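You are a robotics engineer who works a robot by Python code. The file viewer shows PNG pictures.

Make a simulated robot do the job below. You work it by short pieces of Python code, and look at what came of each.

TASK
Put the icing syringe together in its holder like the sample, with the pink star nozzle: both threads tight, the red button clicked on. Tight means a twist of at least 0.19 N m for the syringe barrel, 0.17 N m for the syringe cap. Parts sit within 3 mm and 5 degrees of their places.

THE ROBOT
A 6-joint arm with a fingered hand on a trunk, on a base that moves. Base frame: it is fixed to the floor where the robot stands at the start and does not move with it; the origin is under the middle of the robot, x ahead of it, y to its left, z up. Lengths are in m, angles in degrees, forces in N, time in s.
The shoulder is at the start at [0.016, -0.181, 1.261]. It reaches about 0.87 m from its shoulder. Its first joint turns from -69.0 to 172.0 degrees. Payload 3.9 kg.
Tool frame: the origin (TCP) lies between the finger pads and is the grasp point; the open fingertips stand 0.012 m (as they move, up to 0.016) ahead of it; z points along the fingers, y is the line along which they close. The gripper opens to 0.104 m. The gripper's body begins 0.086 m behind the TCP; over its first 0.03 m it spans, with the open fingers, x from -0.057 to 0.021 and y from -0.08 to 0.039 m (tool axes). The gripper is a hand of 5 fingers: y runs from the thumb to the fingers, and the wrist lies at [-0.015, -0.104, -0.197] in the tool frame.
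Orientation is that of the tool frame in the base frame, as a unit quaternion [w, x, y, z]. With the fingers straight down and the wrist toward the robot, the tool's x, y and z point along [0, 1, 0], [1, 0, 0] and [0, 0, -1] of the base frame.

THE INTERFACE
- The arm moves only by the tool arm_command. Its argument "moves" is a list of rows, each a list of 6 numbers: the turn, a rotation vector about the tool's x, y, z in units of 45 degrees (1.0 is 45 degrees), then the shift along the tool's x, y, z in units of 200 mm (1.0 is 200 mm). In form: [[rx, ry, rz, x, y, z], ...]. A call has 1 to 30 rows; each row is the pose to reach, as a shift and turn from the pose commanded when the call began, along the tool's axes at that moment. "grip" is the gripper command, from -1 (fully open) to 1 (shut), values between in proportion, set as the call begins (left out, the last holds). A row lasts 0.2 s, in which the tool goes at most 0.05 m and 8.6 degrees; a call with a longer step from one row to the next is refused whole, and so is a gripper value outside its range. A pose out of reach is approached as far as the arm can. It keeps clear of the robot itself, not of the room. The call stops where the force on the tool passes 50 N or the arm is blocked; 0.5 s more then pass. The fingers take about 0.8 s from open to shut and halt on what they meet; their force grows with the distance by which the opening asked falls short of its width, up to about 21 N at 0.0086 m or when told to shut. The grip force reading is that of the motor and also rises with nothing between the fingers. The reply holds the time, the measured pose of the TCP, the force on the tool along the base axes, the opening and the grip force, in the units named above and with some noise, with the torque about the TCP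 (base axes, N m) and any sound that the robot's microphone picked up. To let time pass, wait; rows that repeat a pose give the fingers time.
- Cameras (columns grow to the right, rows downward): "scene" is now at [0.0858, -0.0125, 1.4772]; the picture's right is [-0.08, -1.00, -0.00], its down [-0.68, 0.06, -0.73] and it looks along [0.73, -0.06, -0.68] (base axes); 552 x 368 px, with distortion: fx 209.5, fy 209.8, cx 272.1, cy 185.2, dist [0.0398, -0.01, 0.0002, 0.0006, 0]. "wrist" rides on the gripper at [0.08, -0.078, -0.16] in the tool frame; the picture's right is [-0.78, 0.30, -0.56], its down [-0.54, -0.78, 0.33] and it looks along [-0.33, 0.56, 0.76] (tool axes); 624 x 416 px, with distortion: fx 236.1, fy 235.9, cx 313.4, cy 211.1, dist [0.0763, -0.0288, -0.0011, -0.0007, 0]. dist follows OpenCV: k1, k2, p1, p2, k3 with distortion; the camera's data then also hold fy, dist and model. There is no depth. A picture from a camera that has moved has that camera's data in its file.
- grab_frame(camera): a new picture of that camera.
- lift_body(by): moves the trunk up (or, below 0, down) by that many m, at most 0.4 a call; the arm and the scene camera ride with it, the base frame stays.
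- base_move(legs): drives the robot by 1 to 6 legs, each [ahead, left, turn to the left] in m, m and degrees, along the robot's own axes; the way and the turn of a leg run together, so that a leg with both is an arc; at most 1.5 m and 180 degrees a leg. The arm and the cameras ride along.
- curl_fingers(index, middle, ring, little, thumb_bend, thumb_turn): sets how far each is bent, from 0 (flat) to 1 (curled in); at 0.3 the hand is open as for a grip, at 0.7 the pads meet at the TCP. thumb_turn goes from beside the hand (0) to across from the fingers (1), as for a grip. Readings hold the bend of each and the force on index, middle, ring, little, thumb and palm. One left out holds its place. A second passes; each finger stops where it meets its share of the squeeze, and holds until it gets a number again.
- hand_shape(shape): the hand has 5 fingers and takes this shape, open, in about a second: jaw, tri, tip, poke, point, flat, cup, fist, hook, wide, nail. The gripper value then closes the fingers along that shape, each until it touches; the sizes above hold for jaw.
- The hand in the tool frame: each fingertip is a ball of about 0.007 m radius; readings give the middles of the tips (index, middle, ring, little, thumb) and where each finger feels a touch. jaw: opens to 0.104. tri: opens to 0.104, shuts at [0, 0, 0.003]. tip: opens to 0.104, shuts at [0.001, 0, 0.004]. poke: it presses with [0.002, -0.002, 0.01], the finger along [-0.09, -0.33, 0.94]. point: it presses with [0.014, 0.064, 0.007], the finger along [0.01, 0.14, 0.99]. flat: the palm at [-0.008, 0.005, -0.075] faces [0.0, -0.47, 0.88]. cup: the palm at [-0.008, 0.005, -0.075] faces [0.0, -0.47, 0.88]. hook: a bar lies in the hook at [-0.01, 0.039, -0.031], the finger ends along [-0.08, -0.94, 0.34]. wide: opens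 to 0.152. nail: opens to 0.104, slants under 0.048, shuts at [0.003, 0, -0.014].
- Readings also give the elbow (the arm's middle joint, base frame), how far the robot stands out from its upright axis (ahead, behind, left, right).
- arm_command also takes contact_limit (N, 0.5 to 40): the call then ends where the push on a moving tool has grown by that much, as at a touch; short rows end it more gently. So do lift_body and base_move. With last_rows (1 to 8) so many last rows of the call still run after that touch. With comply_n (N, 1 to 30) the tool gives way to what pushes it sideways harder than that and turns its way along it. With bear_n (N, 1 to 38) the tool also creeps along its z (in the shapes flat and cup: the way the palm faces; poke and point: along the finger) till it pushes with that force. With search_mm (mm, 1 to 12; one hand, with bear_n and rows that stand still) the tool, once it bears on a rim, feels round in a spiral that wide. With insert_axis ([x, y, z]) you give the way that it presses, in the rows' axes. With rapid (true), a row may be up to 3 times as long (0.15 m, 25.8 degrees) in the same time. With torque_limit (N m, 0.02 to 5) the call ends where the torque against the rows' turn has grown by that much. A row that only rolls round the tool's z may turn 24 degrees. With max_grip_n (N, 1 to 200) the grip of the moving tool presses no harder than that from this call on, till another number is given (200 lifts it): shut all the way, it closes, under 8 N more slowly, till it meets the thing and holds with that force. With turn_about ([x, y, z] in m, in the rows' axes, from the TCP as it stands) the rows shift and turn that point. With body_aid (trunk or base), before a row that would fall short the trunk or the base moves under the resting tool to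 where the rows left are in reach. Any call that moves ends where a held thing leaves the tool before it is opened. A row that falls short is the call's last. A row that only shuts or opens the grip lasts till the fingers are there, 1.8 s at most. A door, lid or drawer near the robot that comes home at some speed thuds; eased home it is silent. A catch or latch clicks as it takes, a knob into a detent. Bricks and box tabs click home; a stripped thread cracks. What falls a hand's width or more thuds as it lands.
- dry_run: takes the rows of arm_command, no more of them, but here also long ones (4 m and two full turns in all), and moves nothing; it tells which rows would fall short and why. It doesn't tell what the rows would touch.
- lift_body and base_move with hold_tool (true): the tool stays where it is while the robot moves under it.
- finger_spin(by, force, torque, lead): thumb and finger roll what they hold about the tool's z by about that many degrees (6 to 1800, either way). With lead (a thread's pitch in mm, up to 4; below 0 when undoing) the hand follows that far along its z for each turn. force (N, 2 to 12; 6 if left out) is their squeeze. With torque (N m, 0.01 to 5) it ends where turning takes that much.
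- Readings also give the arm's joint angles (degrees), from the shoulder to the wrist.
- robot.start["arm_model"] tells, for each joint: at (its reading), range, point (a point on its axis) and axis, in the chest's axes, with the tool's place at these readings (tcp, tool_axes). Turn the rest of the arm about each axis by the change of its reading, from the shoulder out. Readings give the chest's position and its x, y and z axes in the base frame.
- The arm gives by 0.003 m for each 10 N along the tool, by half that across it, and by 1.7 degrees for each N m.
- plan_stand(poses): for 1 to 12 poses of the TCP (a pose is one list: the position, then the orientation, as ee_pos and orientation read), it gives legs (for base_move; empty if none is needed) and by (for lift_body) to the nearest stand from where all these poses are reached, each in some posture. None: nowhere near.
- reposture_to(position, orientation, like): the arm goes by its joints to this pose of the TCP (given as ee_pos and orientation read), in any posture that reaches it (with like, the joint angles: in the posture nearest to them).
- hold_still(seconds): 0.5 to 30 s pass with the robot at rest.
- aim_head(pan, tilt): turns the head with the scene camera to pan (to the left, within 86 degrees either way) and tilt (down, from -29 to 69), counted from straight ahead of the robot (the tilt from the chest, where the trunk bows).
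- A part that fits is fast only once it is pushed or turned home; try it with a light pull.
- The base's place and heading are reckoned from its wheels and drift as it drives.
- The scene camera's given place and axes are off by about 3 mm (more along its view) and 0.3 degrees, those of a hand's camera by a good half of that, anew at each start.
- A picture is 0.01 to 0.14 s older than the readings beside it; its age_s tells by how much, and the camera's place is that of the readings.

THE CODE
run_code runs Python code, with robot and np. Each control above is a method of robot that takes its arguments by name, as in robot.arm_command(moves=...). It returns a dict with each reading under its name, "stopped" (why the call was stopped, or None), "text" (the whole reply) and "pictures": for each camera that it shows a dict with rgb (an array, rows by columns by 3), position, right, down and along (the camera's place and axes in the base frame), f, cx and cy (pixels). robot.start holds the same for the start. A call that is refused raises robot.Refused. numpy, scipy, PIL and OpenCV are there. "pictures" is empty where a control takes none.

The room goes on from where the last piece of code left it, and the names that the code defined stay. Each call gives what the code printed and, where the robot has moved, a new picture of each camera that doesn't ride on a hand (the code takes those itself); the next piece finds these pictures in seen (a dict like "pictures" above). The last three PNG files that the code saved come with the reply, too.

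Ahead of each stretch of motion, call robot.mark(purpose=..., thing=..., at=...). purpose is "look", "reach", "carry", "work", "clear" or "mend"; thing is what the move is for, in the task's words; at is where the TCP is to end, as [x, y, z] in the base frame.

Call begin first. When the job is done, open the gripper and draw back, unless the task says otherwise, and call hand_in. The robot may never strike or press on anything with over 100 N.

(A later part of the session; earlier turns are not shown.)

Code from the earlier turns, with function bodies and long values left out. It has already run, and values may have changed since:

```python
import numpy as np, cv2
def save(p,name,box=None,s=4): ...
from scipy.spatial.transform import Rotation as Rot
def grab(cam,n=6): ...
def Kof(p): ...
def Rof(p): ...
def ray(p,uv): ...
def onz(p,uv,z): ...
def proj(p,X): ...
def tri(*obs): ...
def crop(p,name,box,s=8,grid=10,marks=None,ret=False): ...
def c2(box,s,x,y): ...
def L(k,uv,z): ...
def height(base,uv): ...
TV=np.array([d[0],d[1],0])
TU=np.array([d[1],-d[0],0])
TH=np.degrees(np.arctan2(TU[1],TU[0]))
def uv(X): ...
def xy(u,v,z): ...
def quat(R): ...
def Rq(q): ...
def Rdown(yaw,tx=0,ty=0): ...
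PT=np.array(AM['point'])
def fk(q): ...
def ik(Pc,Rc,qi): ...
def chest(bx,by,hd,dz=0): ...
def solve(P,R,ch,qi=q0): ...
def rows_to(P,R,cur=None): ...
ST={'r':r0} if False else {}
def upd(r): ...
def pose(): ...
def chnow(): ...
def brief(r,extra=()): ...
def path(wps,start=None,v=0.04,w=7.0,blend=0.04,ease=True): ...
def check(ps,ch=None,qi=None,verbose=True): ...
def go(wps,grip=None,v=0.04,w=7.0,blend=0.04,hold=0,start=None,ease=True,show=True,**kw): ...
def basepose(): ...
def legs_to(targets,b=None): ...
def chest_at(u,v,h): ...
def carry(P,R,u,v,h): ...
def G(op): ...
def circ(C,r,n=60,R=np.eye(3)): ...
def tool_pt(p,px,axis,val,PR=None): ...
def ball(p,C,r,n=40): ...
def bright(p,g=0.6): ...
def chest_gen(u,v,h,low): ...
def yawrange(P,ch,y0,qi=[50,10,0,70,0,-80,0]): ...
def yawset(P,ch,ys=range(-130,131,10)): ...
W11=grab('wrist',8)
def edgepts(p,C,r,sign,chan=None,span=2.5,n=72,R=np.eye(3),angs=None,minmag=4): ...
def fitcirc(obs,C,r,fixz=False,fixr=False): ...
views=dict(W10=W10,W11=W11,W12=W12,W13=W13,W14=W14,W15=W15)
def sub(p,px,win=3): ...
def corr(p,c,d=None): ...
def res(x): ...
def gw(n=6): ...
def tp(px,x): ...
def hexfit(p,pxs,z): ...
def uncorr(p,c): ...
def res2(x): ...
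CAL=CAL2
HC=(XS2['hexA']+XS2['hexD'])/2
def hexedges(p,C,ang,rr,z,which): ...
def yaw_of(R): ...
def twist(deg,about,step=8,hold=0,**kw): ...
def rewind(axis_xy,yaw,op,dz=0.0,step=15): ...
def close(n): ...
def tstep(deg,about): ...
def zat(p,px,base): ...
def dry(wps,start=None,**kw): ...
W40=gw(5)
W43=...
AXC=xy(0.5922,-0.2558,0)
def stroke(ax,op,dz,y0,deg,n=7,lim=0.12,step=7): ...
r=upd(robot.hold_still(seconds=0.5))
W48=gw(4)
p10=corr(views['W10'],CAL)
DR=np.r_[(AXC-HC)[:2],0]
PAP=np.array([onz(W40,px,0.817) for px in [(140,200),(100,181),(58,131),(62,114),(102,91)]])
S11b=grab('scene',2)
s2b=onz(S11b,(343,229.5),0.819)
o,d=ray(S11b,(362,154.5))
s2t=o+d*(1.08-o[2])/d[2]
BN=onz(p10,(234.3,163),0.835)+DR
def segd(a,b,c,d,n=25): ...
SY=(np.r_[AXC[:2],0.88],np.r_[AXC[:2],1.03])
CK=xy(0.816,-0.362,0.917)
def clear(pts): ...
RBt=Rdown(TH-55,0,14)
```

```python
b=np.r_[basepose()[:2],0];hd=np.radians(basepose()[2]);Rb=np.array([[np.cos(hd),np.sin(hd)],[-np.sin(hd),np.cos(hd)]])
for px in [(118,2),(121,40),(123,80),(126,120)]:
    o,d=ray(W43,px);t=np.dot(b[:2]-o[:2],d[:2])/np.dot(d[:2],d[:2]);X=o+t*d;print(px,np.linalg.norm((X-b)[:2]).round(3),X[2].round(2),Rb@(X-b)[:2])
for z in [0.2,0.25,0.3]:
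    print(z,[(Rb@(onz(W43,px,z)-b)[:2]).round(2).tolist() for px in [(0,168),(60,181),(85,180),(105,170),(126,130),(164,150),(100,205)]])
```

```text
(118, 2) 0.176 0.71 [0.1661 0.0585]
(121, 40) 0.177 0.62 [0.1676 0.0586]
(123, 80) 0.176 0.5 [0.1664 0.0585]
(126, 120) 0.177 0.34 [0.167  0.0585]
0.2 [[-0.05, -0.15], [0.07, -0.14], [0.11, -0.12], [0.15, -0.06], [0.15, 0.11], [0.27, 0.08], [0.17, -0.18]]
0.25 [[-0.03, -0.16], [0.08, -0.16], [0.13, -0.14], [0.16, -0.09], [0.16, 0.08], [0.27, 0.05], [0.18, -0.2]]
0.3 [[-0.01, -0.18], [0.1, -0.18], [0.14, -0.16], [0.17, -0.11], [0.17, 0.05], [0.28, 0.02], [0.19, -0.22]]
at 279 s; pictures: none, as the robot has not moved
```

```python
SD=(0.235,-0.375,55)
P,R=pose()
Ppre,Rpre=xy(0.72,-0.35,1.01),Rdown(TH-45,0,14)
wp=[(P+[0,0,0.042],R),(P+[0,0,0.045]-0.06*R[:,0]+0.01*TU,Rdown(TH-21,0,4)),(Ppre,Rpre)]
print(dry(wp,v=0.025,blend=0.012));q=check(path(wp,v=0.025,blend=0.012),verbose=1)
P2,R2=carry(Ppre,Rpre,*SD);ch=chest_at(*SD);print(uv(P2),yaw_of(R2))
for Pq,Rq_ in path([(BN+[0,0,0.07]-0.012*TU,RBt),(np.r_[BN[:2],0.833],RBt)],start=(P2,R2)):
    q,e,pts=solve(Pq,Rq_,ch,q);print(uv(Pq).round(2),q.round(0),round(e,4),'elb',uv(pts[3]).round(2),clear(pts))
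```

```text
('would fall short: row 5 (row 5: joint 5 at its end (1 is at the shoulder); short by 0.024 m and 2.0 degrees; another posture of the arm reaches the last pose; with body_aid the robot looks for a place from which the rows are in reach)', 12)
0 [ 0.594 -0.257  0.987] [  23.   21.    0.   96.  -17. -108.   68.] 0.0 elb [ 0.32 -0.45  1.03] wr [ 0.49 -0.24  1.18]
1 [ 0.594 -0.257  1.005] [  25.   21.    0.   97.  -17. -111.   66.] 0.0 elb [ 0.33 -0.44  1.04] wr [ 0.49 -0.24  1.2 ]
2 [ 0.592 -0.265  1.021] [  25.   23.    0.  100.  -15. -114.   66.] 0.0 elb [ 0.34 -0.45  1.04] wr [ 0.49 -0.25  1.22]
3 [ 0.589 -0.288  1.022] [  20.   28.    0.  106.  -10. -115.   71.] 0.0009 elb [ 0.35 -0.48  1.04] wr [ 0.48 -0.27  1.22]
4 [ 0.587 -0.31   1.023] [  14.   34.    0.  112.   -3. -115.   78.] 0.0031 elb [ 0.36 -0.53  1.04] wr [ 0.48 -0.3   1.22]
5 [ 0.604 -0.319  1.022] [  13.   37.    0.  110.    0. -114.   83.] 0.0 elb [ 0.37 -0.54  1.05] wr [ 0.49 -0.31  1.22]
6 [ 0.627 -0.325  1.019] [  14.   40.    0.  107.    2. -112.   87.] 0.0 elb [ 0.38 -0.55  1.06] wr [ 0.52 -0.31  1.21]
7 [ 0.65  -0.331  1.017] [  15.   41.    0.  103.    3. -110.   91.] 0.0 elb [ 0.39 -0.55  1.07] wr [ 0.54 -0.31  1.21]
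8 [ 0.672 -0.337  1.015] [  16.   42.    0.   98.    3. -107.   94.] 0.0 elb [ 0.39 -0.55  1.08] wr [ 0.56 -0.31  1.21]
9 [ 0.695 -0.343  1.013] [  18.   43.    0.   93.    3. -105.   97.] 0.0 elb [ 0.4  -0.54  1.08] wr [ 0.58 -0.32  1.2 ]
10 [ 0.712 -0.348  1.011] [  20.   43.    0.   89.    3. -103.   98.] 0.0 elb [ 0.4  -0.54  1.09] wr [ 0.59 -0.32  1.2 ]
11 [ 0.72 -0.35  1.01] [  20.   43.    0.   87.    2. -102.   99.] 0.0 elb [ 0.4  -0.53  1.09] wr [ 0.6  -0.32  1.2 ]
[ 0.9761 -0.3673  1.01  ] -52.21944695365252
[ 0.98 -0.37  1.  ] [  20.   43.    0.   86.    3. -100.  100.] 0.0 elb [ 0.64 -0.51  1.09] [0.11  0.246 0.204]
[ 0.99 -0.38  0.98] [ 19.  44.   0.  82.   3. -96. 100.] 0.0 elb [ 0.64 -0.51  1.09] [0.101 0.249 0.199]
[ 1.   -0.4   0.95] [ 19.  43.   0.  76.   3. -91. 101.] 0.0 elb [ 0.63 -0.51  1.08] [0.091 0.251 0.19 ]
[ 1.02 -0.41  0.93] [ 19.  42.   0.  69.   2. -85. 101.] 0.0 elb [ 0.63 -0.51  1.08] [0.084 0.25  0.179]
[ 1.03 -0.42  0.9 ] [ 21.  41.   0.  62.  -1. -79. 101.] 0.0 elb [ 0.63 -0.5   1.08] [0.082 0.242 0.166]
[ 1.03 -0.42  0.87] [ 24.  39.   0.  52.  -3. -72. 101.] 0.0 elb [ 0.63 -0.48  1.08] [0.087 0.229 0.139]
[ 1.04 -0.42  0.84] [ 27.  37.   0.  44.  -6. -66. 101.] 0.0 elb [ 0.63 -0.46  1.08] [0.095 0.214 0.116]
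[ 1.04 -0.42  0.83] [ 29.  36.   0.  39.  -8. -63. 102.] 0.0 elb [ 0.64 -0.45  1.08] [0.1   0.207 0.105]
at 279 s; pictures: scene
```

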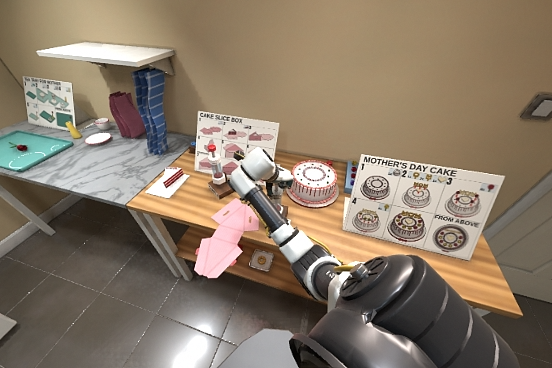

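```python
P,R=pose()
RBt=Rdown(TH-62,0,15)
for SD in [(0.225,-0.365,55),(0.215,-0.35,57)]:
    Ppre,Rpre=xy(0.76,-0.325,1.0),Rdown(TH-54,0,15)
    wp=[(P+[0,0,0.036],Rdown(TH-12)),(P+[0,0,0.038]-0.055*R[:,0]+0.025*TU,Rdown(TH-12,0,2)),(Ppre,Rpre)]
    print(dry(wp,v=0.025,blend=0.012));q=check(path(wp,v=0.025,blend=0.012),verbose=3)
    P2,R2=carry(Ppre,Rpre,*SD);ch=chest_at(*SD);print(SD,uv(P2),yaw_of(R2),'paper',np.linalg.norm((PAP-xy(SD[0],SD[1],0))[:,:2],axis=1).min().round(3))
    for Pq,Rq_ in path([(BN+[0,0,0.09]-0.015*TU+0.04*TV,RBt),(BN+[0,0,0.04]-0.005*TU,RBt),(np.r_[BN[:2],0.833],RBt)],start=(P2,R2)):
        q,e,pts=solve(Pq,Rq_,ch,q);print(uv(Pq).round(2),q.round(0),round(e,4),'elb',uv(pts[3]).round(2),clear(pts))
```

```text
('every row is in reach', 12)
0 [ 0.594 -0.257  0.987] [  23.   21.    0.   97.  -16. -108.   67.] 0.0 elb [ 0.33 -0.45  1.03] wr [ 0.49 -0.24  1.18]
3 [ 0.599 -0.297  1.016] [  16.   34.    0.  109.   -1. -111.   69.] 0.0 elb [ 0.36 -0.52  1.05] wr [ 0.49 -0.29  1.21]
6 [ 0.661 -0.315  1.01 ] [  18.   38.    0.   97.   -1. -106.   83.] 0.0 elb [ 0.38 -0.52  1.06] wr [ 0.55 -0.3   1.2 ]
9 [ 0.733 -0.322  1.003] [  30.   36.    0.   75.   -8. -100.   95.] 0.0 elb [ 0.4  -0.47  1.09] wr [ 0.62 -0.28  1.19]
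11 [ 0.76  -0.325  1.   ] [ 36.  35.   0.  65. -11. -96.  99.] 0.0 elb [ 0.4  -0.45  1.1 ] wr [ 0.65 -0.28  1.19]
(0.225, -0.365, 55) [ 1.0089 -0.3375  1.    ] -61.21944695365252 paper 0.225
[ 1.01 -0.34  0.99] [ 35.  36.   0.  64. -10. -95. 100.] 0.0 elb [ 0.64 -0.42  1.1 ] [0.159 0.186 0.198]
[ 1.02 -0.36  0.96] [ 33.  36.   0.  61.  -9. -91. 102.] 0.0 elb [ 0.64 -0.43  1.09] [0.148 0.192 0.192]
[ 1.02 -0.38  0.93] [ 31.  37.   0.  57.  -7. -85. 103.] 0.0 elb [ 0.63 -0.44  1.09] [0.134 0.198 0.183]
[ 1.03 -0.4   0.9 ] [ 30.  38.   0.  52.  -7. -79. 105.] 0.0 elb [ 0.63 -0.45  1.09] [0.12  0.204 0.173]
[ 1.04 -0.42  0.87] [ 30.  37.   0.  44.  -8. -72. 105.] 0.0 elb [ 0.63 -0.44  1.09] [0.114 0.201 0.142]
[ 1.04 -0.42  0.85] [ 34.  36.   0.  34. -10. -65. 106.] 0.0 elb [ 0.64 -0.43  1.1 ] [0.119 0.19  0.117]
[ 1.04 -0.42  0.83] [ 37.  35.   0.  27. -13. -60. 107.] 0.0 elb [ 0.64 -0.41  1.1 ] [0.127 0.182 0.104]
('every row is in reach', 12)
0 [ 0.594 -0.257  0.987] [  23.   21.    0.   97.  -16. -108.   67.] 0.0 elb [ 0.33 -0.45  1.03] wr [ 0.49 -0.24  1.18]
3 [ 0.599 -0.297  1.016] [  16.   34.    0.  109.   -1. -111.   69.] 0.0 elb [ 0.36 -0.52  1.05] wr [ 0.49 -0.29  1.21]
6 [ 0.661 -0.315  1.01 ] [  18.   38.    0.   97.   -1. -106.   83.] 0.0 elb [ 0.38 -0.52  1.06] wr [ 0.55 -0.3   1.2 ]
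9 [ 0.733 -0.322  1.003] [  30.   36.    0.   75.   -8. -100.   95.] 0.0 elb [ 0.4  -0.47  1.09] wr [ 0.62 -0.28  1.19]
11 [ 0.76  -0.325  1.   ] [ 36.  35.   0.  65. -11. -96.  99.] 0.0 elb [ 0.4  -0.45  1.1 ] wr [ 0.65 -0.28  1.19]
(0.215, -0.35, 57) [ 0.9975 -0.2952  1.    ] -59.21944695365252 paper 0.216
[ 1.   -0.3   0.99] [ 35.  36.   0.  64.  -9. -95. 100.] 0.0 elb [ 0.63 -0.4   1.1 ] [0.187 0.161 0.2  ]
[ 1.01 -0.32  0.97] [ 32.  38.   0.  63.  -7. -92. 102.] 0.0 elb [ 0.63 -0.41  1.1 ] [0.172 0.172 0.196]
[ 1.02 -0.35  0.95] [ 30.  40.   0.  60.  -5. -88. 103.] 0.0 elb [ 0.63 -0.43  1.1 ] [0.153 0.186 0.191]
[ 1.02 -0.38  0.93] [ 28.  41.   0.  56.  -3. -83. 105.] 0.0 elb [ 0.63 -0.44  1.1 ] [0.137 0.196 0.185]
[ 1.03 -0.4   0.9 ] [ 27.  42.   0.  51.  -2. -77. 105.] 0.0 elb [ 0.63 -0.44  1.1 ] [0.123 0.202 0.171]
[ 1.04 -0.42  0.87] [ 28.  41.   0.  43.  -4. -70. 106.] 0.0 elb [ 0.63 -0.44  1.1 ] [0.119 0.196 0.141]
[ 1.04 -0.42  0.85] [ 32.  39.   0.  32.  -7. -62. 106.] 0.0 elb [ 0.64 -0.42  1.1 ] [0.126 0.182 0.116]
[ 1.04 -0.42  0.83] [ 36.  38.   0.  23. -10. -57. 107.] 0.0 elb [ 0.64 -0.4   1.11] [0.135 0.172 0.104]
at 279 s; pictures: scene
```

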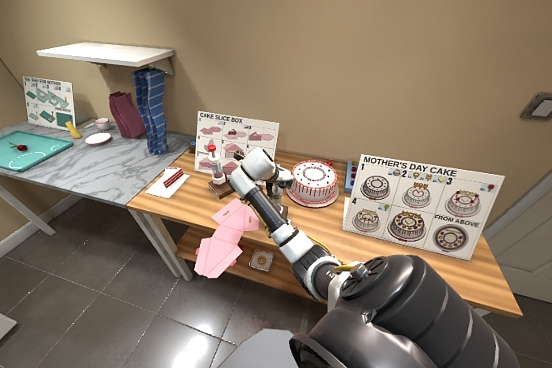

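```python
SD=(0.225,-0.365,55)
P,R=pose()
Ppre,Rpre=xy(0.735,-0.325,1.0),Rdown(TH-52,0,15)
wp=[(P+[0,0,0.036],Rdown(TH-12)),(P+[0,0,0.038]-0.055*R[:,0]+0.025*TU,Rdown(TH-12,0,2)),(Ppre,Rpre)]
t=dry(wp,v=0.025,blend=0.012);print(t)
assert t[0].startswith('every')
robot.mark(purpose='clear',thing='syringe cap',at=list(wp[1][0]))
r=upd(robot.arm_command(moves=[[0]*6]*2,grip=G(0.072)));brief(r)
robot.mark(purpose='reach',thing='red button',at=list(np.r_[BN[:2],0.833]))
r=go(wp,v=0.025,blend=0.012,hold=1)
assert not r['stopped'] and 'out of reach' not in r['text']
r=upd(robot.hand_shape(shape='tip'))
r=upd(robot.base_move(legs=legs_to([SD])));brief(r,['robot x, y, heading'])
print(uv(np.r_[basepose()[:2],0]),uv(pose()[0]),yaw_of(pose()[1]),uv(np.array(r['elbow'])))
W49=gw(5);save(W49,'a.png',None,2)
```

```text
('every row is in reach', 12)
stopped: None | time_s: 280.2 | ee_pos: [0.6415, -0.0816, 0.9785] | force: [0.5, -0.1, 0.2] | wrist_torque: [0.02, -0.04, -0.02] | opening: 0.0736 | grasp_force: 0.0 | finger forces: [0.1, 0.0, 0.0, 0.1, 0.0, 0.0] | joint angles: [22.6, 19.9, 0.0, 96.1, -18.4, -108.2, 68.0]
    mean force: [0.22, 0.25, -0.15] / joints allow a turn about the tool's z of: [20.0, -170.0]
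stopped: None | time_s: 283.1 | ee_pos: [0.7951, -0.1051, 1.0003] | force: [-0.3, -0.2, -0.1] | wrist_torque: [-0.01, 0.01, 0.02] | opening: 0.0735 | grasp_force: 0.0 | finger forces: [0.1, 0.1, 0.0, 0.0, 0.1, 0.0] | joint angles: [29.9, 35.2, 0.0, 76.1, -9.1, -101.4, 99.8]
    joints allow a turn about the tool's z of: [60.0, -80.0]
stopped: None | time_s: 286.7 | ee_pos: [1.0336, -0.0492, 1.0001] | force: [-0.1, 0.4, -1.0] | wrist_torque: [-0.03, -0.02, -0.01] | opening: 0.1007 | grasp_force: 0.0 | finger forces: [0.0, 0.0, 0.0, 0.0, 0.0, 0.0] | joint angles: [29.9, 35.1, 0.0, 76.0, -9.2, -101.3, 99.8] | robot x, y, heading: [0.3182, -0.2906, 71.2]
[ 0.224  -0.3682  0.    ] [ 0.9784 -0.337   1.0001] -58.97044894967033 [ 0.6243 -0.4434  1.083 ]
at 287 s; pictures: scene, a.png
```

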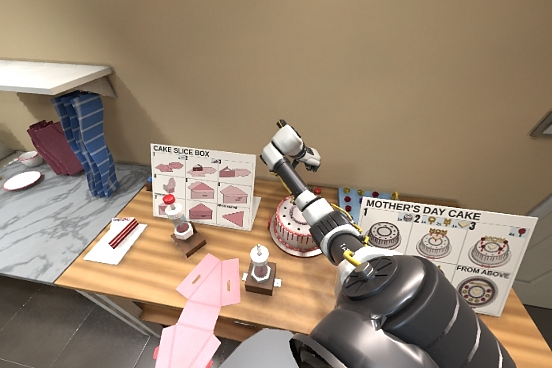

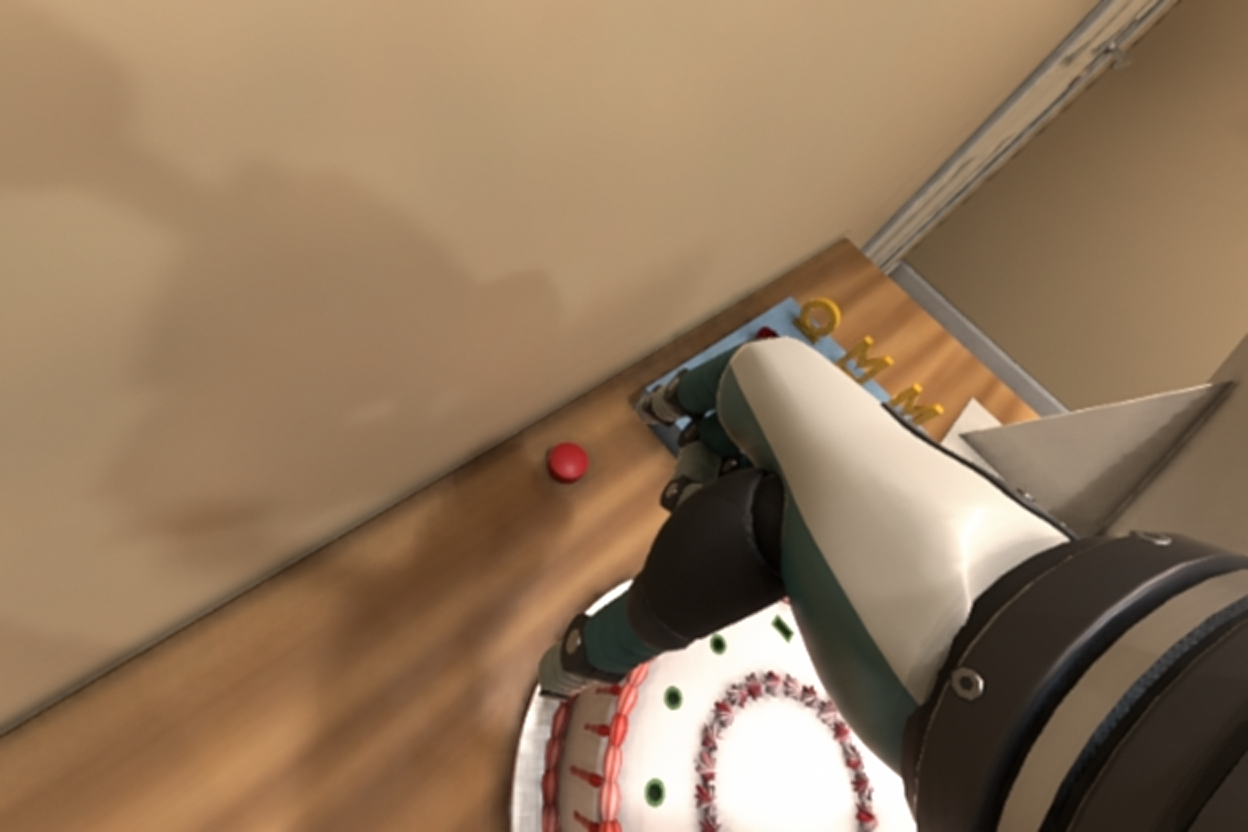

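```python
BN2=onz(W49,(283.7,230.3),0.833);print(uv(BN2),'wall',uv(onz(W49,(275,207.5),0.82)),'cake',uv(onz(W49,(307,355),0.917)),uv(onz(W49,(325,331),0.917)))
S12=grab('scene',3)
o,d=ray(S12,(363.5,197));s2t=o+d*(1.08-o[2])/d[2];print('sign2 TL',uv(s2t));s2b=s2t+xy(-0.15,-0.007,-0.26)
CK=onz(W49,(387,388),0.917);print(uv(CK))
crop(W49,'a.png',(255,195,315,255),16,marks=proj(W49,circ(BN2,0.016)))
wp=[(BN2+[0,0,0.10]-0.02*TU+0.035*TV,RBt),(BN2+[0,0,0.042]-0.006*TU,RBt)]
print(dry(wp+[(np.r_[BN2[:2],0.831],RBt)],v=0.03,blend=0.02));q=ST['r']['joint angles']
for Pq,Rq_ in path(wp+[(np.r_[BN2[:2],0.831],RBt)]):
    q,e,pts=solve(Pq,Rq_,chnow(),q);print(uv(Pq).round(3),q.round(0),round(e,4),'elb',uv(pts[3]).round(2),clear(pts))
```

```text
[ 1.0432 -0.41    0.833 ] wall [ 1.0887 -0.429   0.82  ] cake [ 0.907  -0.3114  0.917 ] [ 0.9099 -0.3396  0.917 ]
sign2 TL [ 0.7828 -0.522   1.08  ]
[ 0.8299 -0.358   0.917 ]
('every row is in reach', 9)
[ 0.984 -0.342  0.991] [ 30.  36.   0.  73.  -8. -99. 101.] 0.0 elb [ 0.62 -0.44  1.08] [0.153 0.191 0.197]
[ 0.996 -0.352  0.973] [ 30.  36.   0.  68.  -8. -94. 102.] 0.0 elb [ 0.63 -0.44  1.09] [0.147 0.194 0.193]
[ 1.012 -0.367  0.948] [ 31.  36.   0.  61.  -8. -89. 103.] 0.0 elb [ 0.63 -0.44  1.09] [0.142 0.195 0.188]
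[ 1.024 -0.382  0.922] [ 32.  36.   0.  54.  -8. -83. 104.] 0.0 elb [ 0.63 -0.44  1.09] [0.136 0.195 0.182]
[ 1.032 -0.397  0.895] [ 33.  36.   0.  46.  -9. -76. 105.] 0.0 elb [ 0.63 -0.44  1.09] [0.13  0.194 0.165]
[ 1.038 -0.407  0.866] [ 35.  35.   0.  36. -11. -68. 106.] 0.0 elb [ 0.64 -0.42  1.1 ] [0.132 0.187 0.135]
[ 1.042 -0.41   0.842] [ 41.  34.   0.  23. -15. -60. 107.] 0.0 elb [ 0.64 -0.4   1.11] [0.142 0.177 0.112]
[ 1.043 -0.41   0.831] [ 49.  33.   0.   7. -22. -50. 111.] 0.0009 elb [ 0.65 -0.38  1.14] [0.156 0.178 0.101]
at 287 s; pictures: scene, a.png
```

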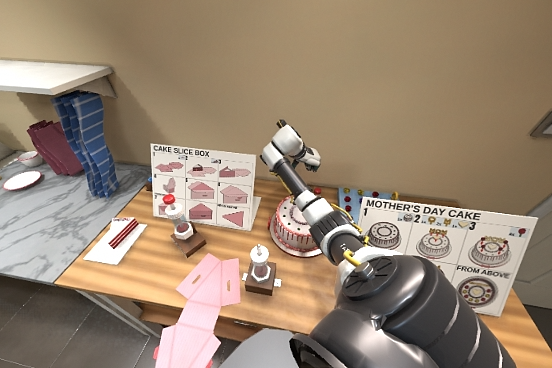

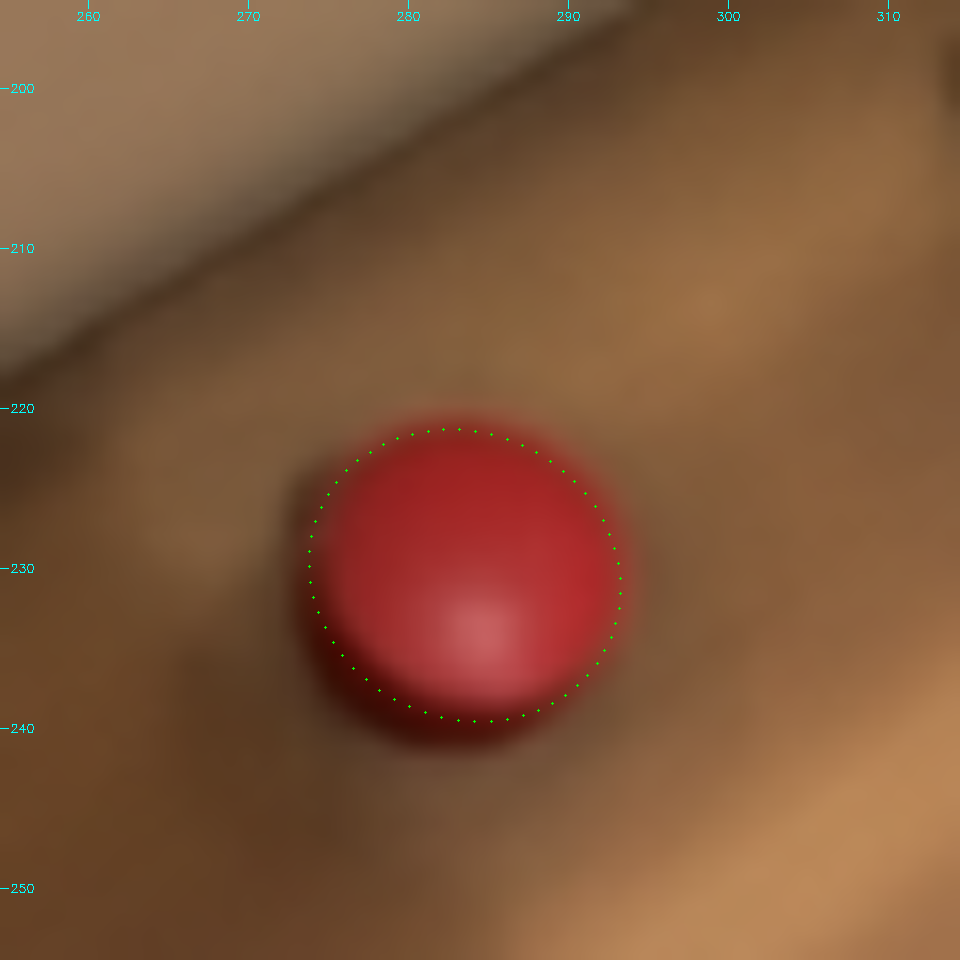

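```python
crop(W49,'a.png',(245,280,445,416),6,marks=np.r_[proj(W49,circ(xy(0.823,-0.353,0.917),0.1,120))])
cp,ca=chnow()
for yaw,ty in [(-52,10),(-45,10),(-60,10)]:
    Rr=Rdown(TH+yaw,0,ty);Pq=np.r_[BN2[:2],0.831]
    q,e,pts=solve(Pq,Rr,(cp-[0,0,0.045],ca),[35,35,0,36,-11,-68,106]);print(yaw,ty,q.round(0),round(e,4),clear(pts))
    q,e,pts=solve(Pq+[0,0,0.05],Rr,(cp-[0,0,0.045],ca),q);print('   ',q.round(0),round(e,4),clear(pts))
    a=np.linspace(0,2*np.pi,36);cuff=np.array([-0.015,-0.058,-0.135])+0.042*(np.cos(a)[:,None]*np.array([1,0,0])+np.sin(a)[:,None]*np.array([0,-0.8,0.6]))
    Xc=Pq+np.r_[cuff,[[-0.055,-0.06,-0.095]]]@Rr.T;rr=np.linalg.norm((Xc-xy(0.823,-0.353,0))[:,:2],axis=1)-0.1
    print('    cuff to cake',np.hypot(np.maximum(rr,0),np.maximum(Xc[:,2]-0.92,0)).min().round(3),'index to wall',(1.089-((Pq+np.array([[0.011,0.05,-0.03],[0.022,0.04,-0.07]])@Rr.T)@TU)).round(3))
```

```text
-52 10 [ 36.  37.   0.  37.  -7. -67.  92.] 0.0 [0.118 0.185 0.106]
    [ 33.  40.   0.  49.  -3. -77.  90.] 0.0 [0.106 0.205 0.15 ]
    cuff to cake 0.03 index to wall [0.011 0.014]
-45 10 [ 31.  39.   0.  43.  -3. -65.  86.] 0.0 [0.101 0.202 0.106]
    [ 29.  42.   0.  54.   1. -74.  85.] 0.0 [0.09  0.222 0.147]
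    cuff to cake 0.03 index to wall [0.006 0.011]
-60 10 [ 43.  35.   0.  27. -13. -67.  99.] 0.0 [0.14  0.167 0.107]
    [ 39.  38.   0.  42.  -8. -79.  96.] 0.0 [0.125 0.187 0.156]
    cuff to cake 0.031 index to wall [0.016 0.018]
at 287 s; pictures: a.png
```

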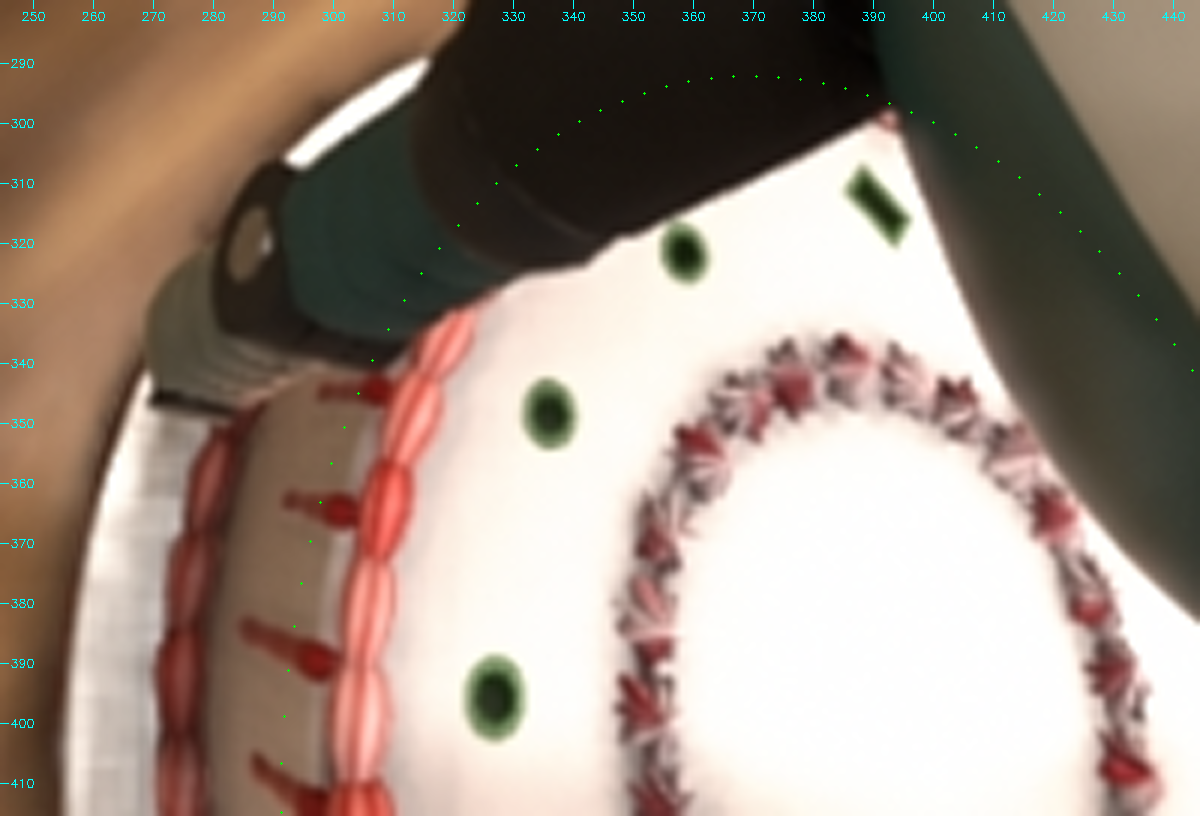

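```python
r=upd(robot.lift_body(by=-0.045));brief(r);print(uv(pose()[0]))
RBt=Rdown(TH-56,0,10)
wp=[(BN2+[0,0,0.085]-0.02*TU+0.025*TV,RBt),(BN2+[0,0,0.036]-0.004*TU,RBt)]
t=dry(wp+[(np.r_[BN2[:2],0.829],RBt)],v=0.025,blend=0.02);print(t)
assert t[0].startswith('every')
r=go(wp,v=0.025,blend=0.02,grip=G(0.046),hold=2);print(r['fingertips'],uv(pose()[0]))
W50=gw(5);crop(bright(W50),'a.png',(250,200,370,320),9,marks=np.r_[proj(W50,circ(BN2,0.016)),proj(W50,circ(np.r_[BN2[:2],0.82],0.016))])
save(bright(W50),'b.png',None,2)
```

```text
stopped: None | time_s: 287.9 | ee_pos: [1.0336, -0.0494, 0.9577] | force: [0.4, 1.0, 1.1] | wrist_torque: [0.0, 0.02, 0.01] | opening: 0.1007 | grasp_force: 0.1 | finger forces: [0.0, 0.0, 0.1, 0.0, 0.0, 0.0] | joint angles: [29.8, 35.9, 0.0, 77.5, -8.2, -101.9, 100.2]
[ 0.9783 -0.3372  0.9577]
('every row is in reach', 9)
stopped: None | time_s: 290.0 | ee_pos: [1.1122, -0.1016, 0.8652] | force: [-0.2, -0.1, -0.2] | wrist_torque: [0.02, 0.02, -0.05] | opening: 0.0459 | grasp_force: 0.1 | finger forces: [0.0, 0.0, 0.0, 0.0, 0.0, 0.1] | joint angles: [33.3, 39.3, 0.0, 49.4, -4.6, -78.4, 94.4]
    mean force: [0.16, 0.18, 0.14] / joints allow a turn about the tool's z of: [20.0, -120.0]
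[[-0.0002, 0.0305, 0.0034], [-0.009, -0.0038, -0.0476], [-0.025, -0.0067, -0.0553], [-0.0355, -0.0085, -0.0613], [-0.0002, -0.0314, 0.0027]] [ 1.0391 -0.4093  0.8652]
at 290 s; pictures: scene, a.png, b.png
```

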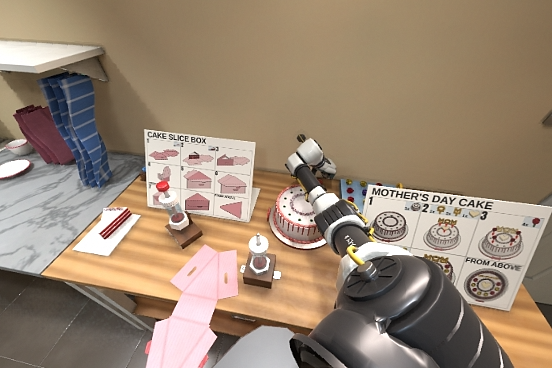

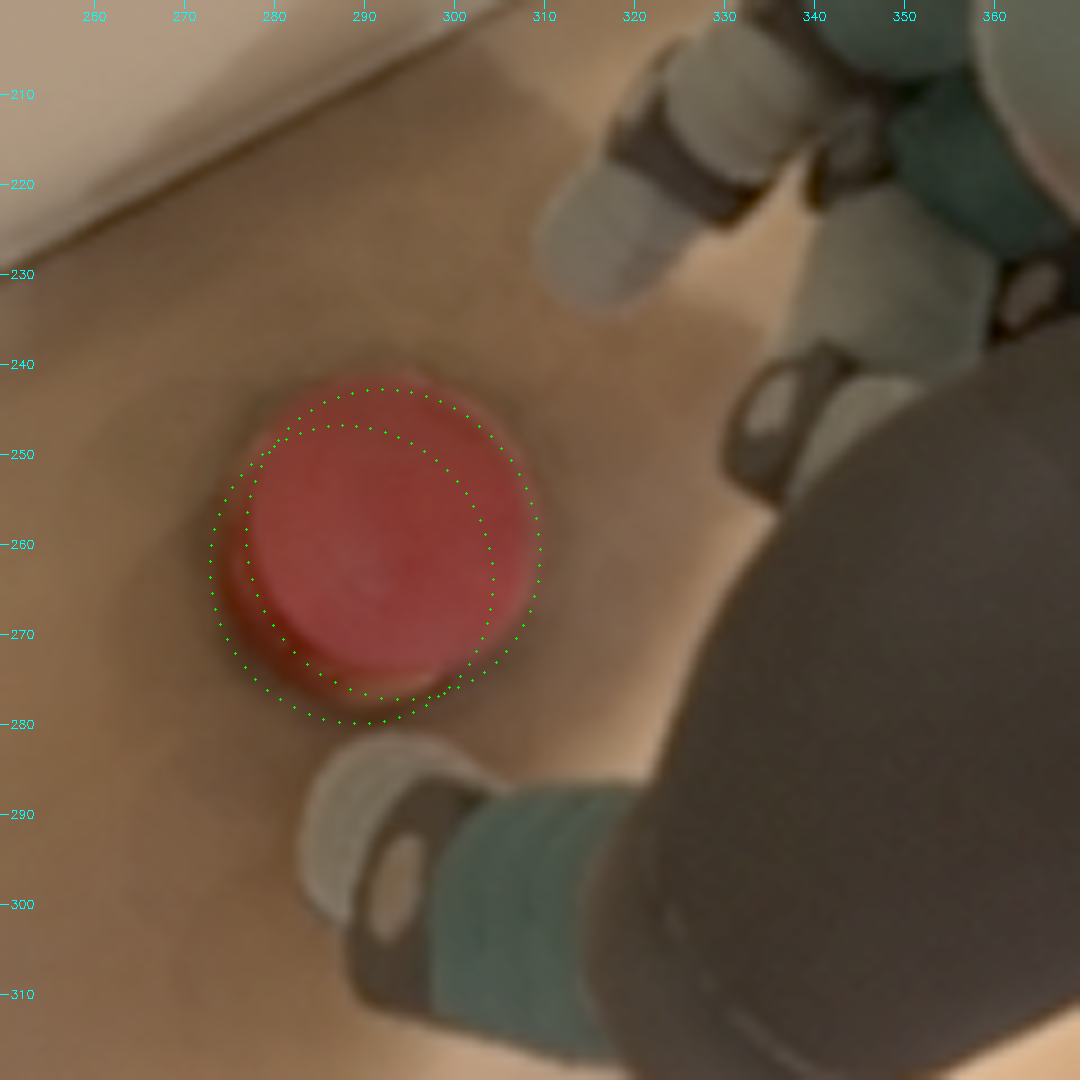

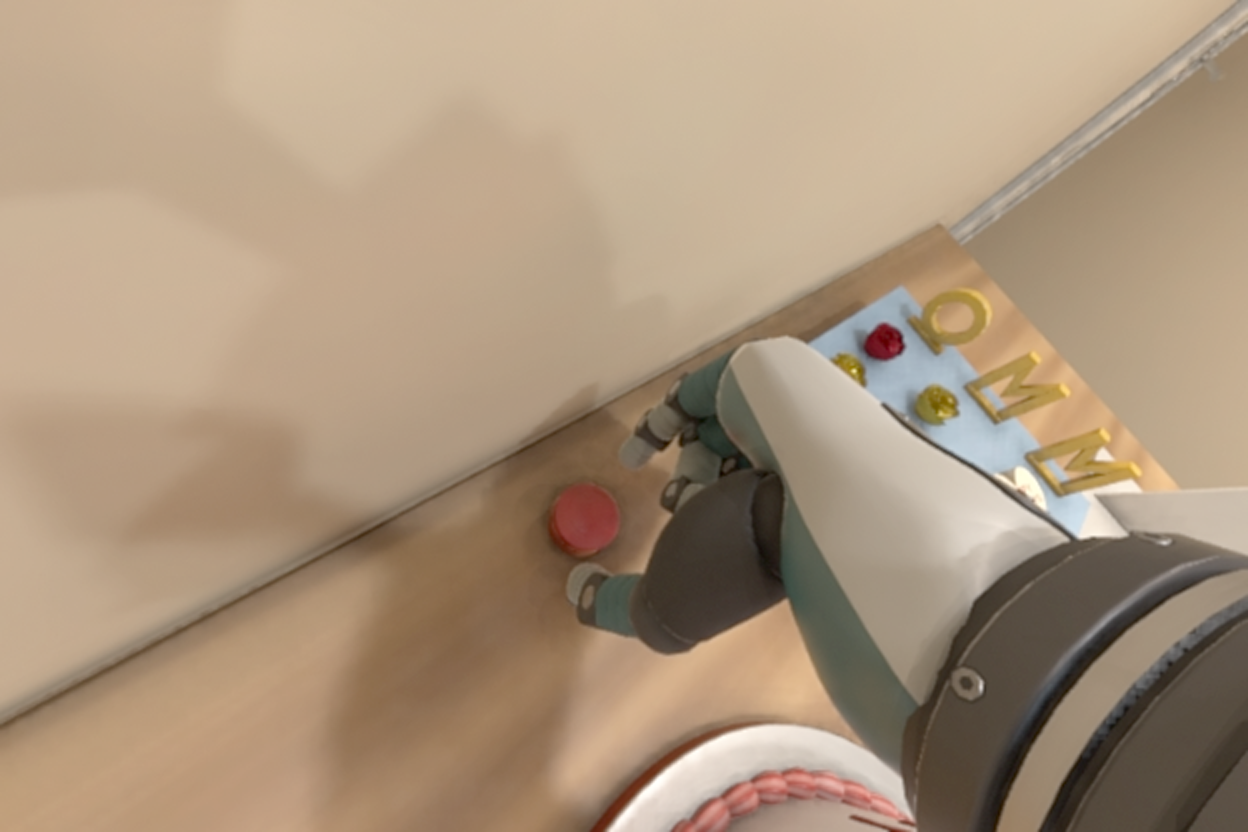

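```python
import inspect
print(pose(), basepose())
W51=gw(3)
b=onz(W51,(293,257.7),0.833); print(b, uv(b), BN2, uv(BN2))
crop(W51,'a.png',(233,200,373,320),7,marks=None)
```

```text
(array([ 1.1122, -0.1016,  0.8652]), array([[ 0.6298,  0.7692,  0.1078],
       [ 0.7563, -0.6389,  0.1407],
       [ 0.1771, -0.0071, -0.9842]])) [ 0.3181 -0.2906 71.2   ]
[ 1.1181 -0.101   0.833 ] [ 1.0449 -0.4104  0.833 ] [ 1.1163 -0.1011  0.833 ] [ 1.0432 -0.41    0.833 ]
at 290 s; pictures: a.png
```

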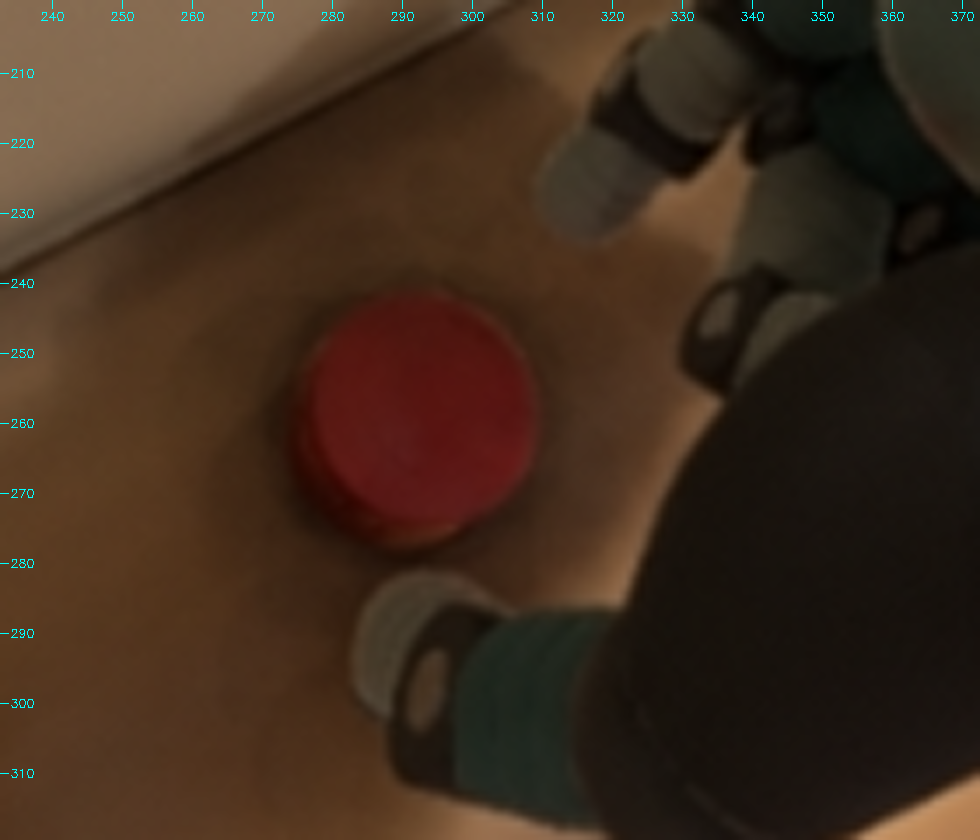

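```python
BN3=onz(W51,(293.4,257.7),0.833)
ft=np.array(ST['r']['fingertips']);print(ft)
mid=np.array([(ft[0][0]+ft[4][0])/2,(ft[0][1]+ft[4][1])/2,0.004]); print(mid)
Pg=BN3.copy(); Pg[:2]-=(RBt@mid)[:2]; Pg[2]=0.8325
print(uv(Pg), uv(pose()[0]))
robot.mark(purpose='reach',thing='red button',at=[float(x) for x in Pg])
wps=[(Pg+[0,0,0.016],RBt),(Pg,RBt)]
d=dry(wps,v=0.006,blend=0.005);print(d)
if d[0].startswith('every'):
    r=go(wps,v=0.006,blend=0.005,hold=1,contact_limit=2)
    W52=gw(3)
    crop(W52,'a.png',(233,200,373,320),7,marks=proj(W52,circ(BN3,0.0157)) if True else None)
```

```text
[[-0.0002  0.0305  0.0034]
 [-0.009  -0.0038 -0.0476]
 [-0.025  -0.0067 -0.0553]
 [-0.0355 -0.0085 -0.0613]
 [-0.0002 -0.0314  0.0027]]
[-0.0002 -0.0004  0.004 ]
[ 1.0446 -0.4114  0.8325] [ 1.0391 -0.4093  0.8652]
('every row is in reach', 8)
stopped: None | time_s: 292.8 | ee_pos: [1.1175, -0.1013, 0.8337] | force: [0.1, -0.7, -0.4] | wrist_torque: [0.02, 0.04, 0.02] | opening: 0.0462 | grasp_force: 0.0 | finger forces: [0.0, 0.0, 0.0, 0.1, 0.0, 0.0] | joint angles: [37.1, 37.1, 0.0, 38.2, -8.5, -70.6, 95.2]
    joints allow a turn about the tool's z of: [10.0, -90.0]
at 293 s; pictures: scene, a.png
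```

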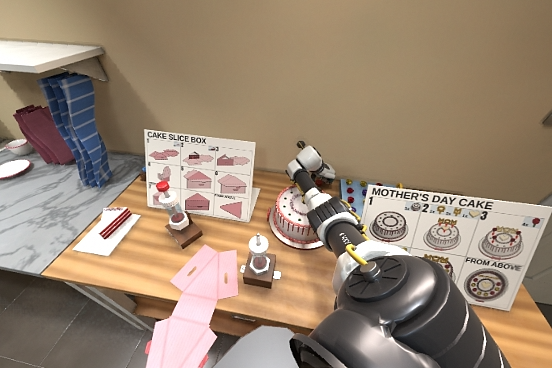

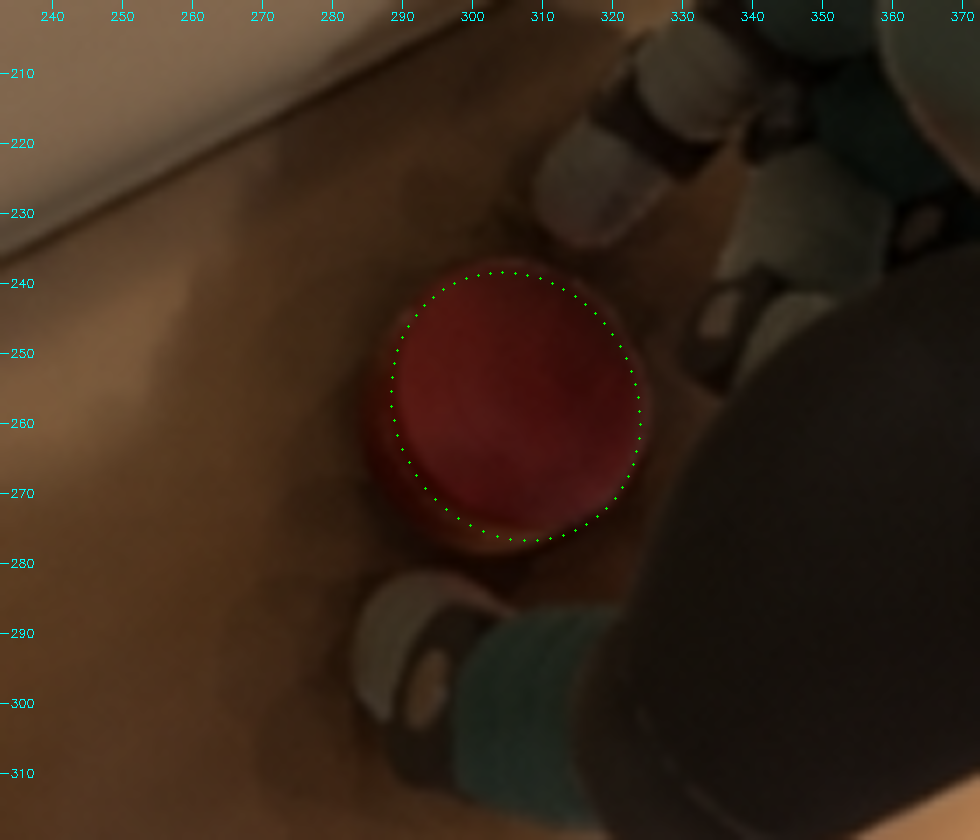

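```python
try:
    X=tri([(W51,(293.4,257.7)),(W52,(307.0,256.0))]);print(X)
except Exception as e: print(e)
P,R=pose()
for z in (0.831,0.833,0.835,0.837):
    a=onz(W51,(293.4,257.7),z);b=onz(W52,(307,256),z);print(z,uv(a),uv(b),(R.T@(b-P)).round(4))
ft=np.array(ST['r']['fingertips'])
tips=P+ft[[0,4]]@R.T;print(tips,uv(tips.mean(0)),proj(W52,tips))
Wb=dict(W52);Wb['rgb']=np.clip(W52['rgb'].astype(float)*2.2,0,255).astype(np.uint8)
crop(Wb,'a.png',(263,210,353,310),10,marks=np.r_[proj(W52,tips),proj(W52,circ(np.r_[onz(W52,(307,256),0.835)[:2],0.820],0.0157))])
```

```text
setting an array element with a sequence. The requested array has an inhomogeneous shape after 3 dimensions. The detected shape was (1, 1, 2) + inhomogeneous part.
0.831 [ 1.0448 -0.4116  0.831 ] [ 1.0452 -0.4124  0.831 ] [-0.0008  0.0021  0.0026]
0.833 [ 1.0447 -0.4107  0.833 ] [ 1.0452 -0.4113  0.833 ] [0.0002 0.0012 0.0007]
0.835 [ 1.0447 -0.4098  0.835 ] [ 1.0452 -0.4103  0.835 ] [ 0.0011  0.0003 -0.0011]
0.837 [ 1.0446 -0.4089  0.837 ] [ 1.0452 -0.4092  0.837 ] [ 0.002  -0.0006 -0.003 ]
[[ 1.1412 -0.1205  0.8304]
 [ 1.0935 -0.081   0.8309]] [ 1.0443 -0.41    0.8307] [[315.895  227.7639]
 [292.2692 295.8893]]
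at 293 s; pictures: a.png
```

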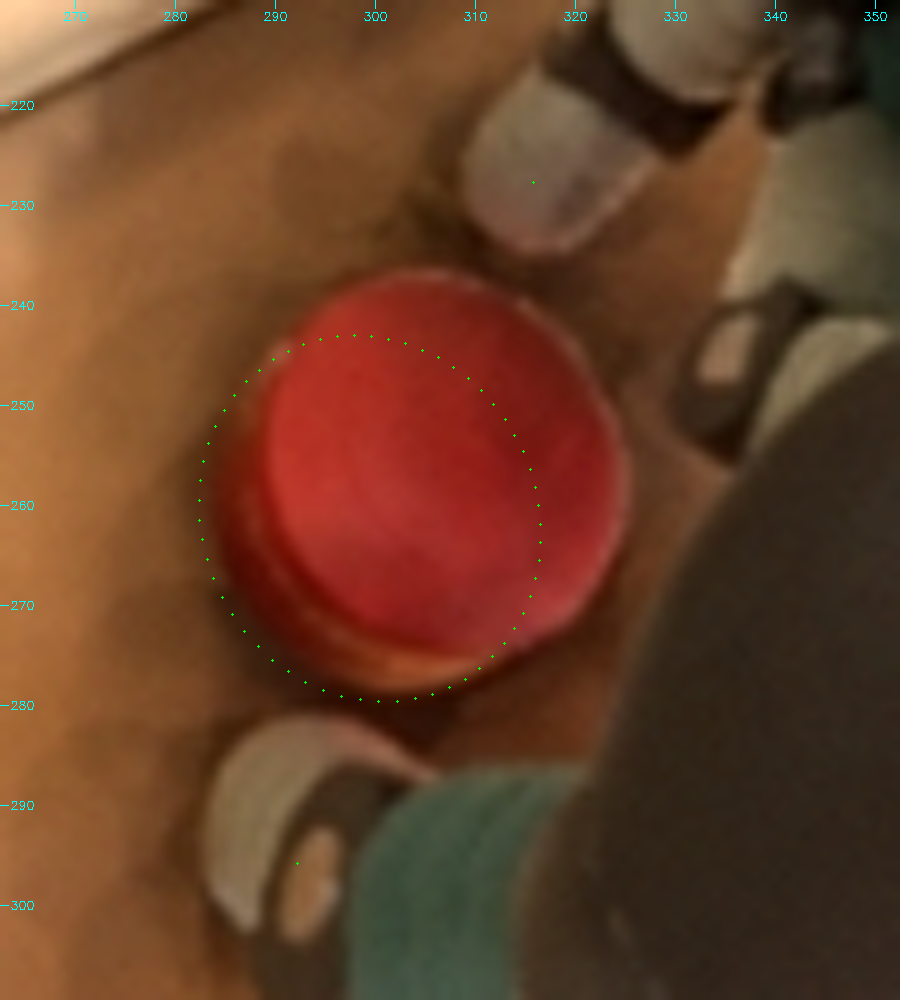

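```python
P,R=pose()
Pg2=P+0.0006*TU-0.001*TV+[0,0,-0.003] if len(TU)==3 else None
r=go([(Pg2,R)],v=0.0015,hold=1,contact_limit=1.5,ease=False)
print(uv(pose()[0]))
```

```text
stopped: None | time_s: 293.9 | ee_pos: [1.1215, -0.1028, 0.8323] | force: [0.4, 0.4, -1.0] | wrist_torque: [-0.01, 0.02, 0.02] | opening: 0.0462 | grasp_force: 0.1 | finger forces: [0.0, 0.0, 0.1, 0.0, 0.1, 0.1] | joint angles: [37.7, 36.9, 0.0, 36.8, -8.9, -69.7, 95.2]
    joints allow a turn about the tool's z of: [10.0, -90.0]
[ 1.0477 -0.4131  0.8323]
at 294 s; pictures: scene
```

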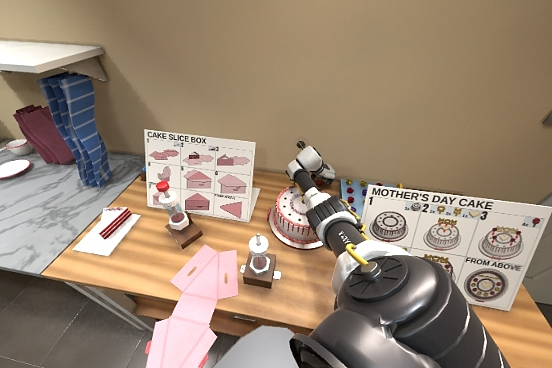

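```python
print(ST['r']['text'])
W53=gw(3)
print(W53['position']-W52['position'])
P,R=pose();ft=np.array(ST['r']['fingertips']);tips=P+ft[[0,4]]@R.T;print(uv(tips.mean(0)),(Rot.from_matrix(RBt.T@R).as_rotvec()*57.3))
Wb=dict(W53);Wb['rgb']=np.clip(W53['rgb'].astype(float)*2.2,0,255).astype(np.uint8)
crop(Wb,'a.png',(263,210,353,310),10,marks=np.r_[proj(W53,tips),proj(W53,circ(xy(1.0452,-0.4108,0.834),0.0157))])
```

```text
time_s: 293.9
ee_pos: [1.1215, -0.1028, 0.8323]
orientation: [-0.036, 0.902, 0.424, 0.079]
force: [0.4, 0.4, -1.0]
wrist_torque: [-0.01, 0.02, 0.02]
opening: 0.0462
grasp_force: 0.1
shape: tip
bend: [0.52, 0.93, 0.95, 0.96, 0.52, 1.0]
finger forces: [0.0, 0.0, 0.1, 0.0, 0.1, 0.1]
fingertips: [[-0.0002, 0.0305, 0.0034], [-0.009, -0.0038, -0.0476], [-0.025, -0.0067, -0.0553], [-0.0355, -0.0085, -0.0613], [-0.0002, -0.0314, 0.0027]]
joint angles: [37.7, 36.9, 0.0, 36.8, -8.9, -69.7, 95.2]
elbow: [0.7389, -0.2245, 1.0628]
joints allow a turn about the tool's z of: [10.0, -90.0]
trunk travel left (down, up): [-0.361, 0.096]
robot x, y, heading: [0.3181, -0.2906, 71.2]
stands out: [0.497, 0.298, 0.29, 0.753]
chest position: [0.3118, -0.314, 1.2592]
chest axes: [[0.3225, 0.9462, -0.0258], [-0.9465, 0.3227, 0.0041], [0.0122, 0.0231, 0.9997]]
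head pan, tilt: [-42.1, 42.0]
[ 0.0024  0.0011 -0.0016]
[ 1.0477 -0.4125  0.8293] [-0.1046 -0.0443 -0.0819]
at 294 s; pictures: a.png
```

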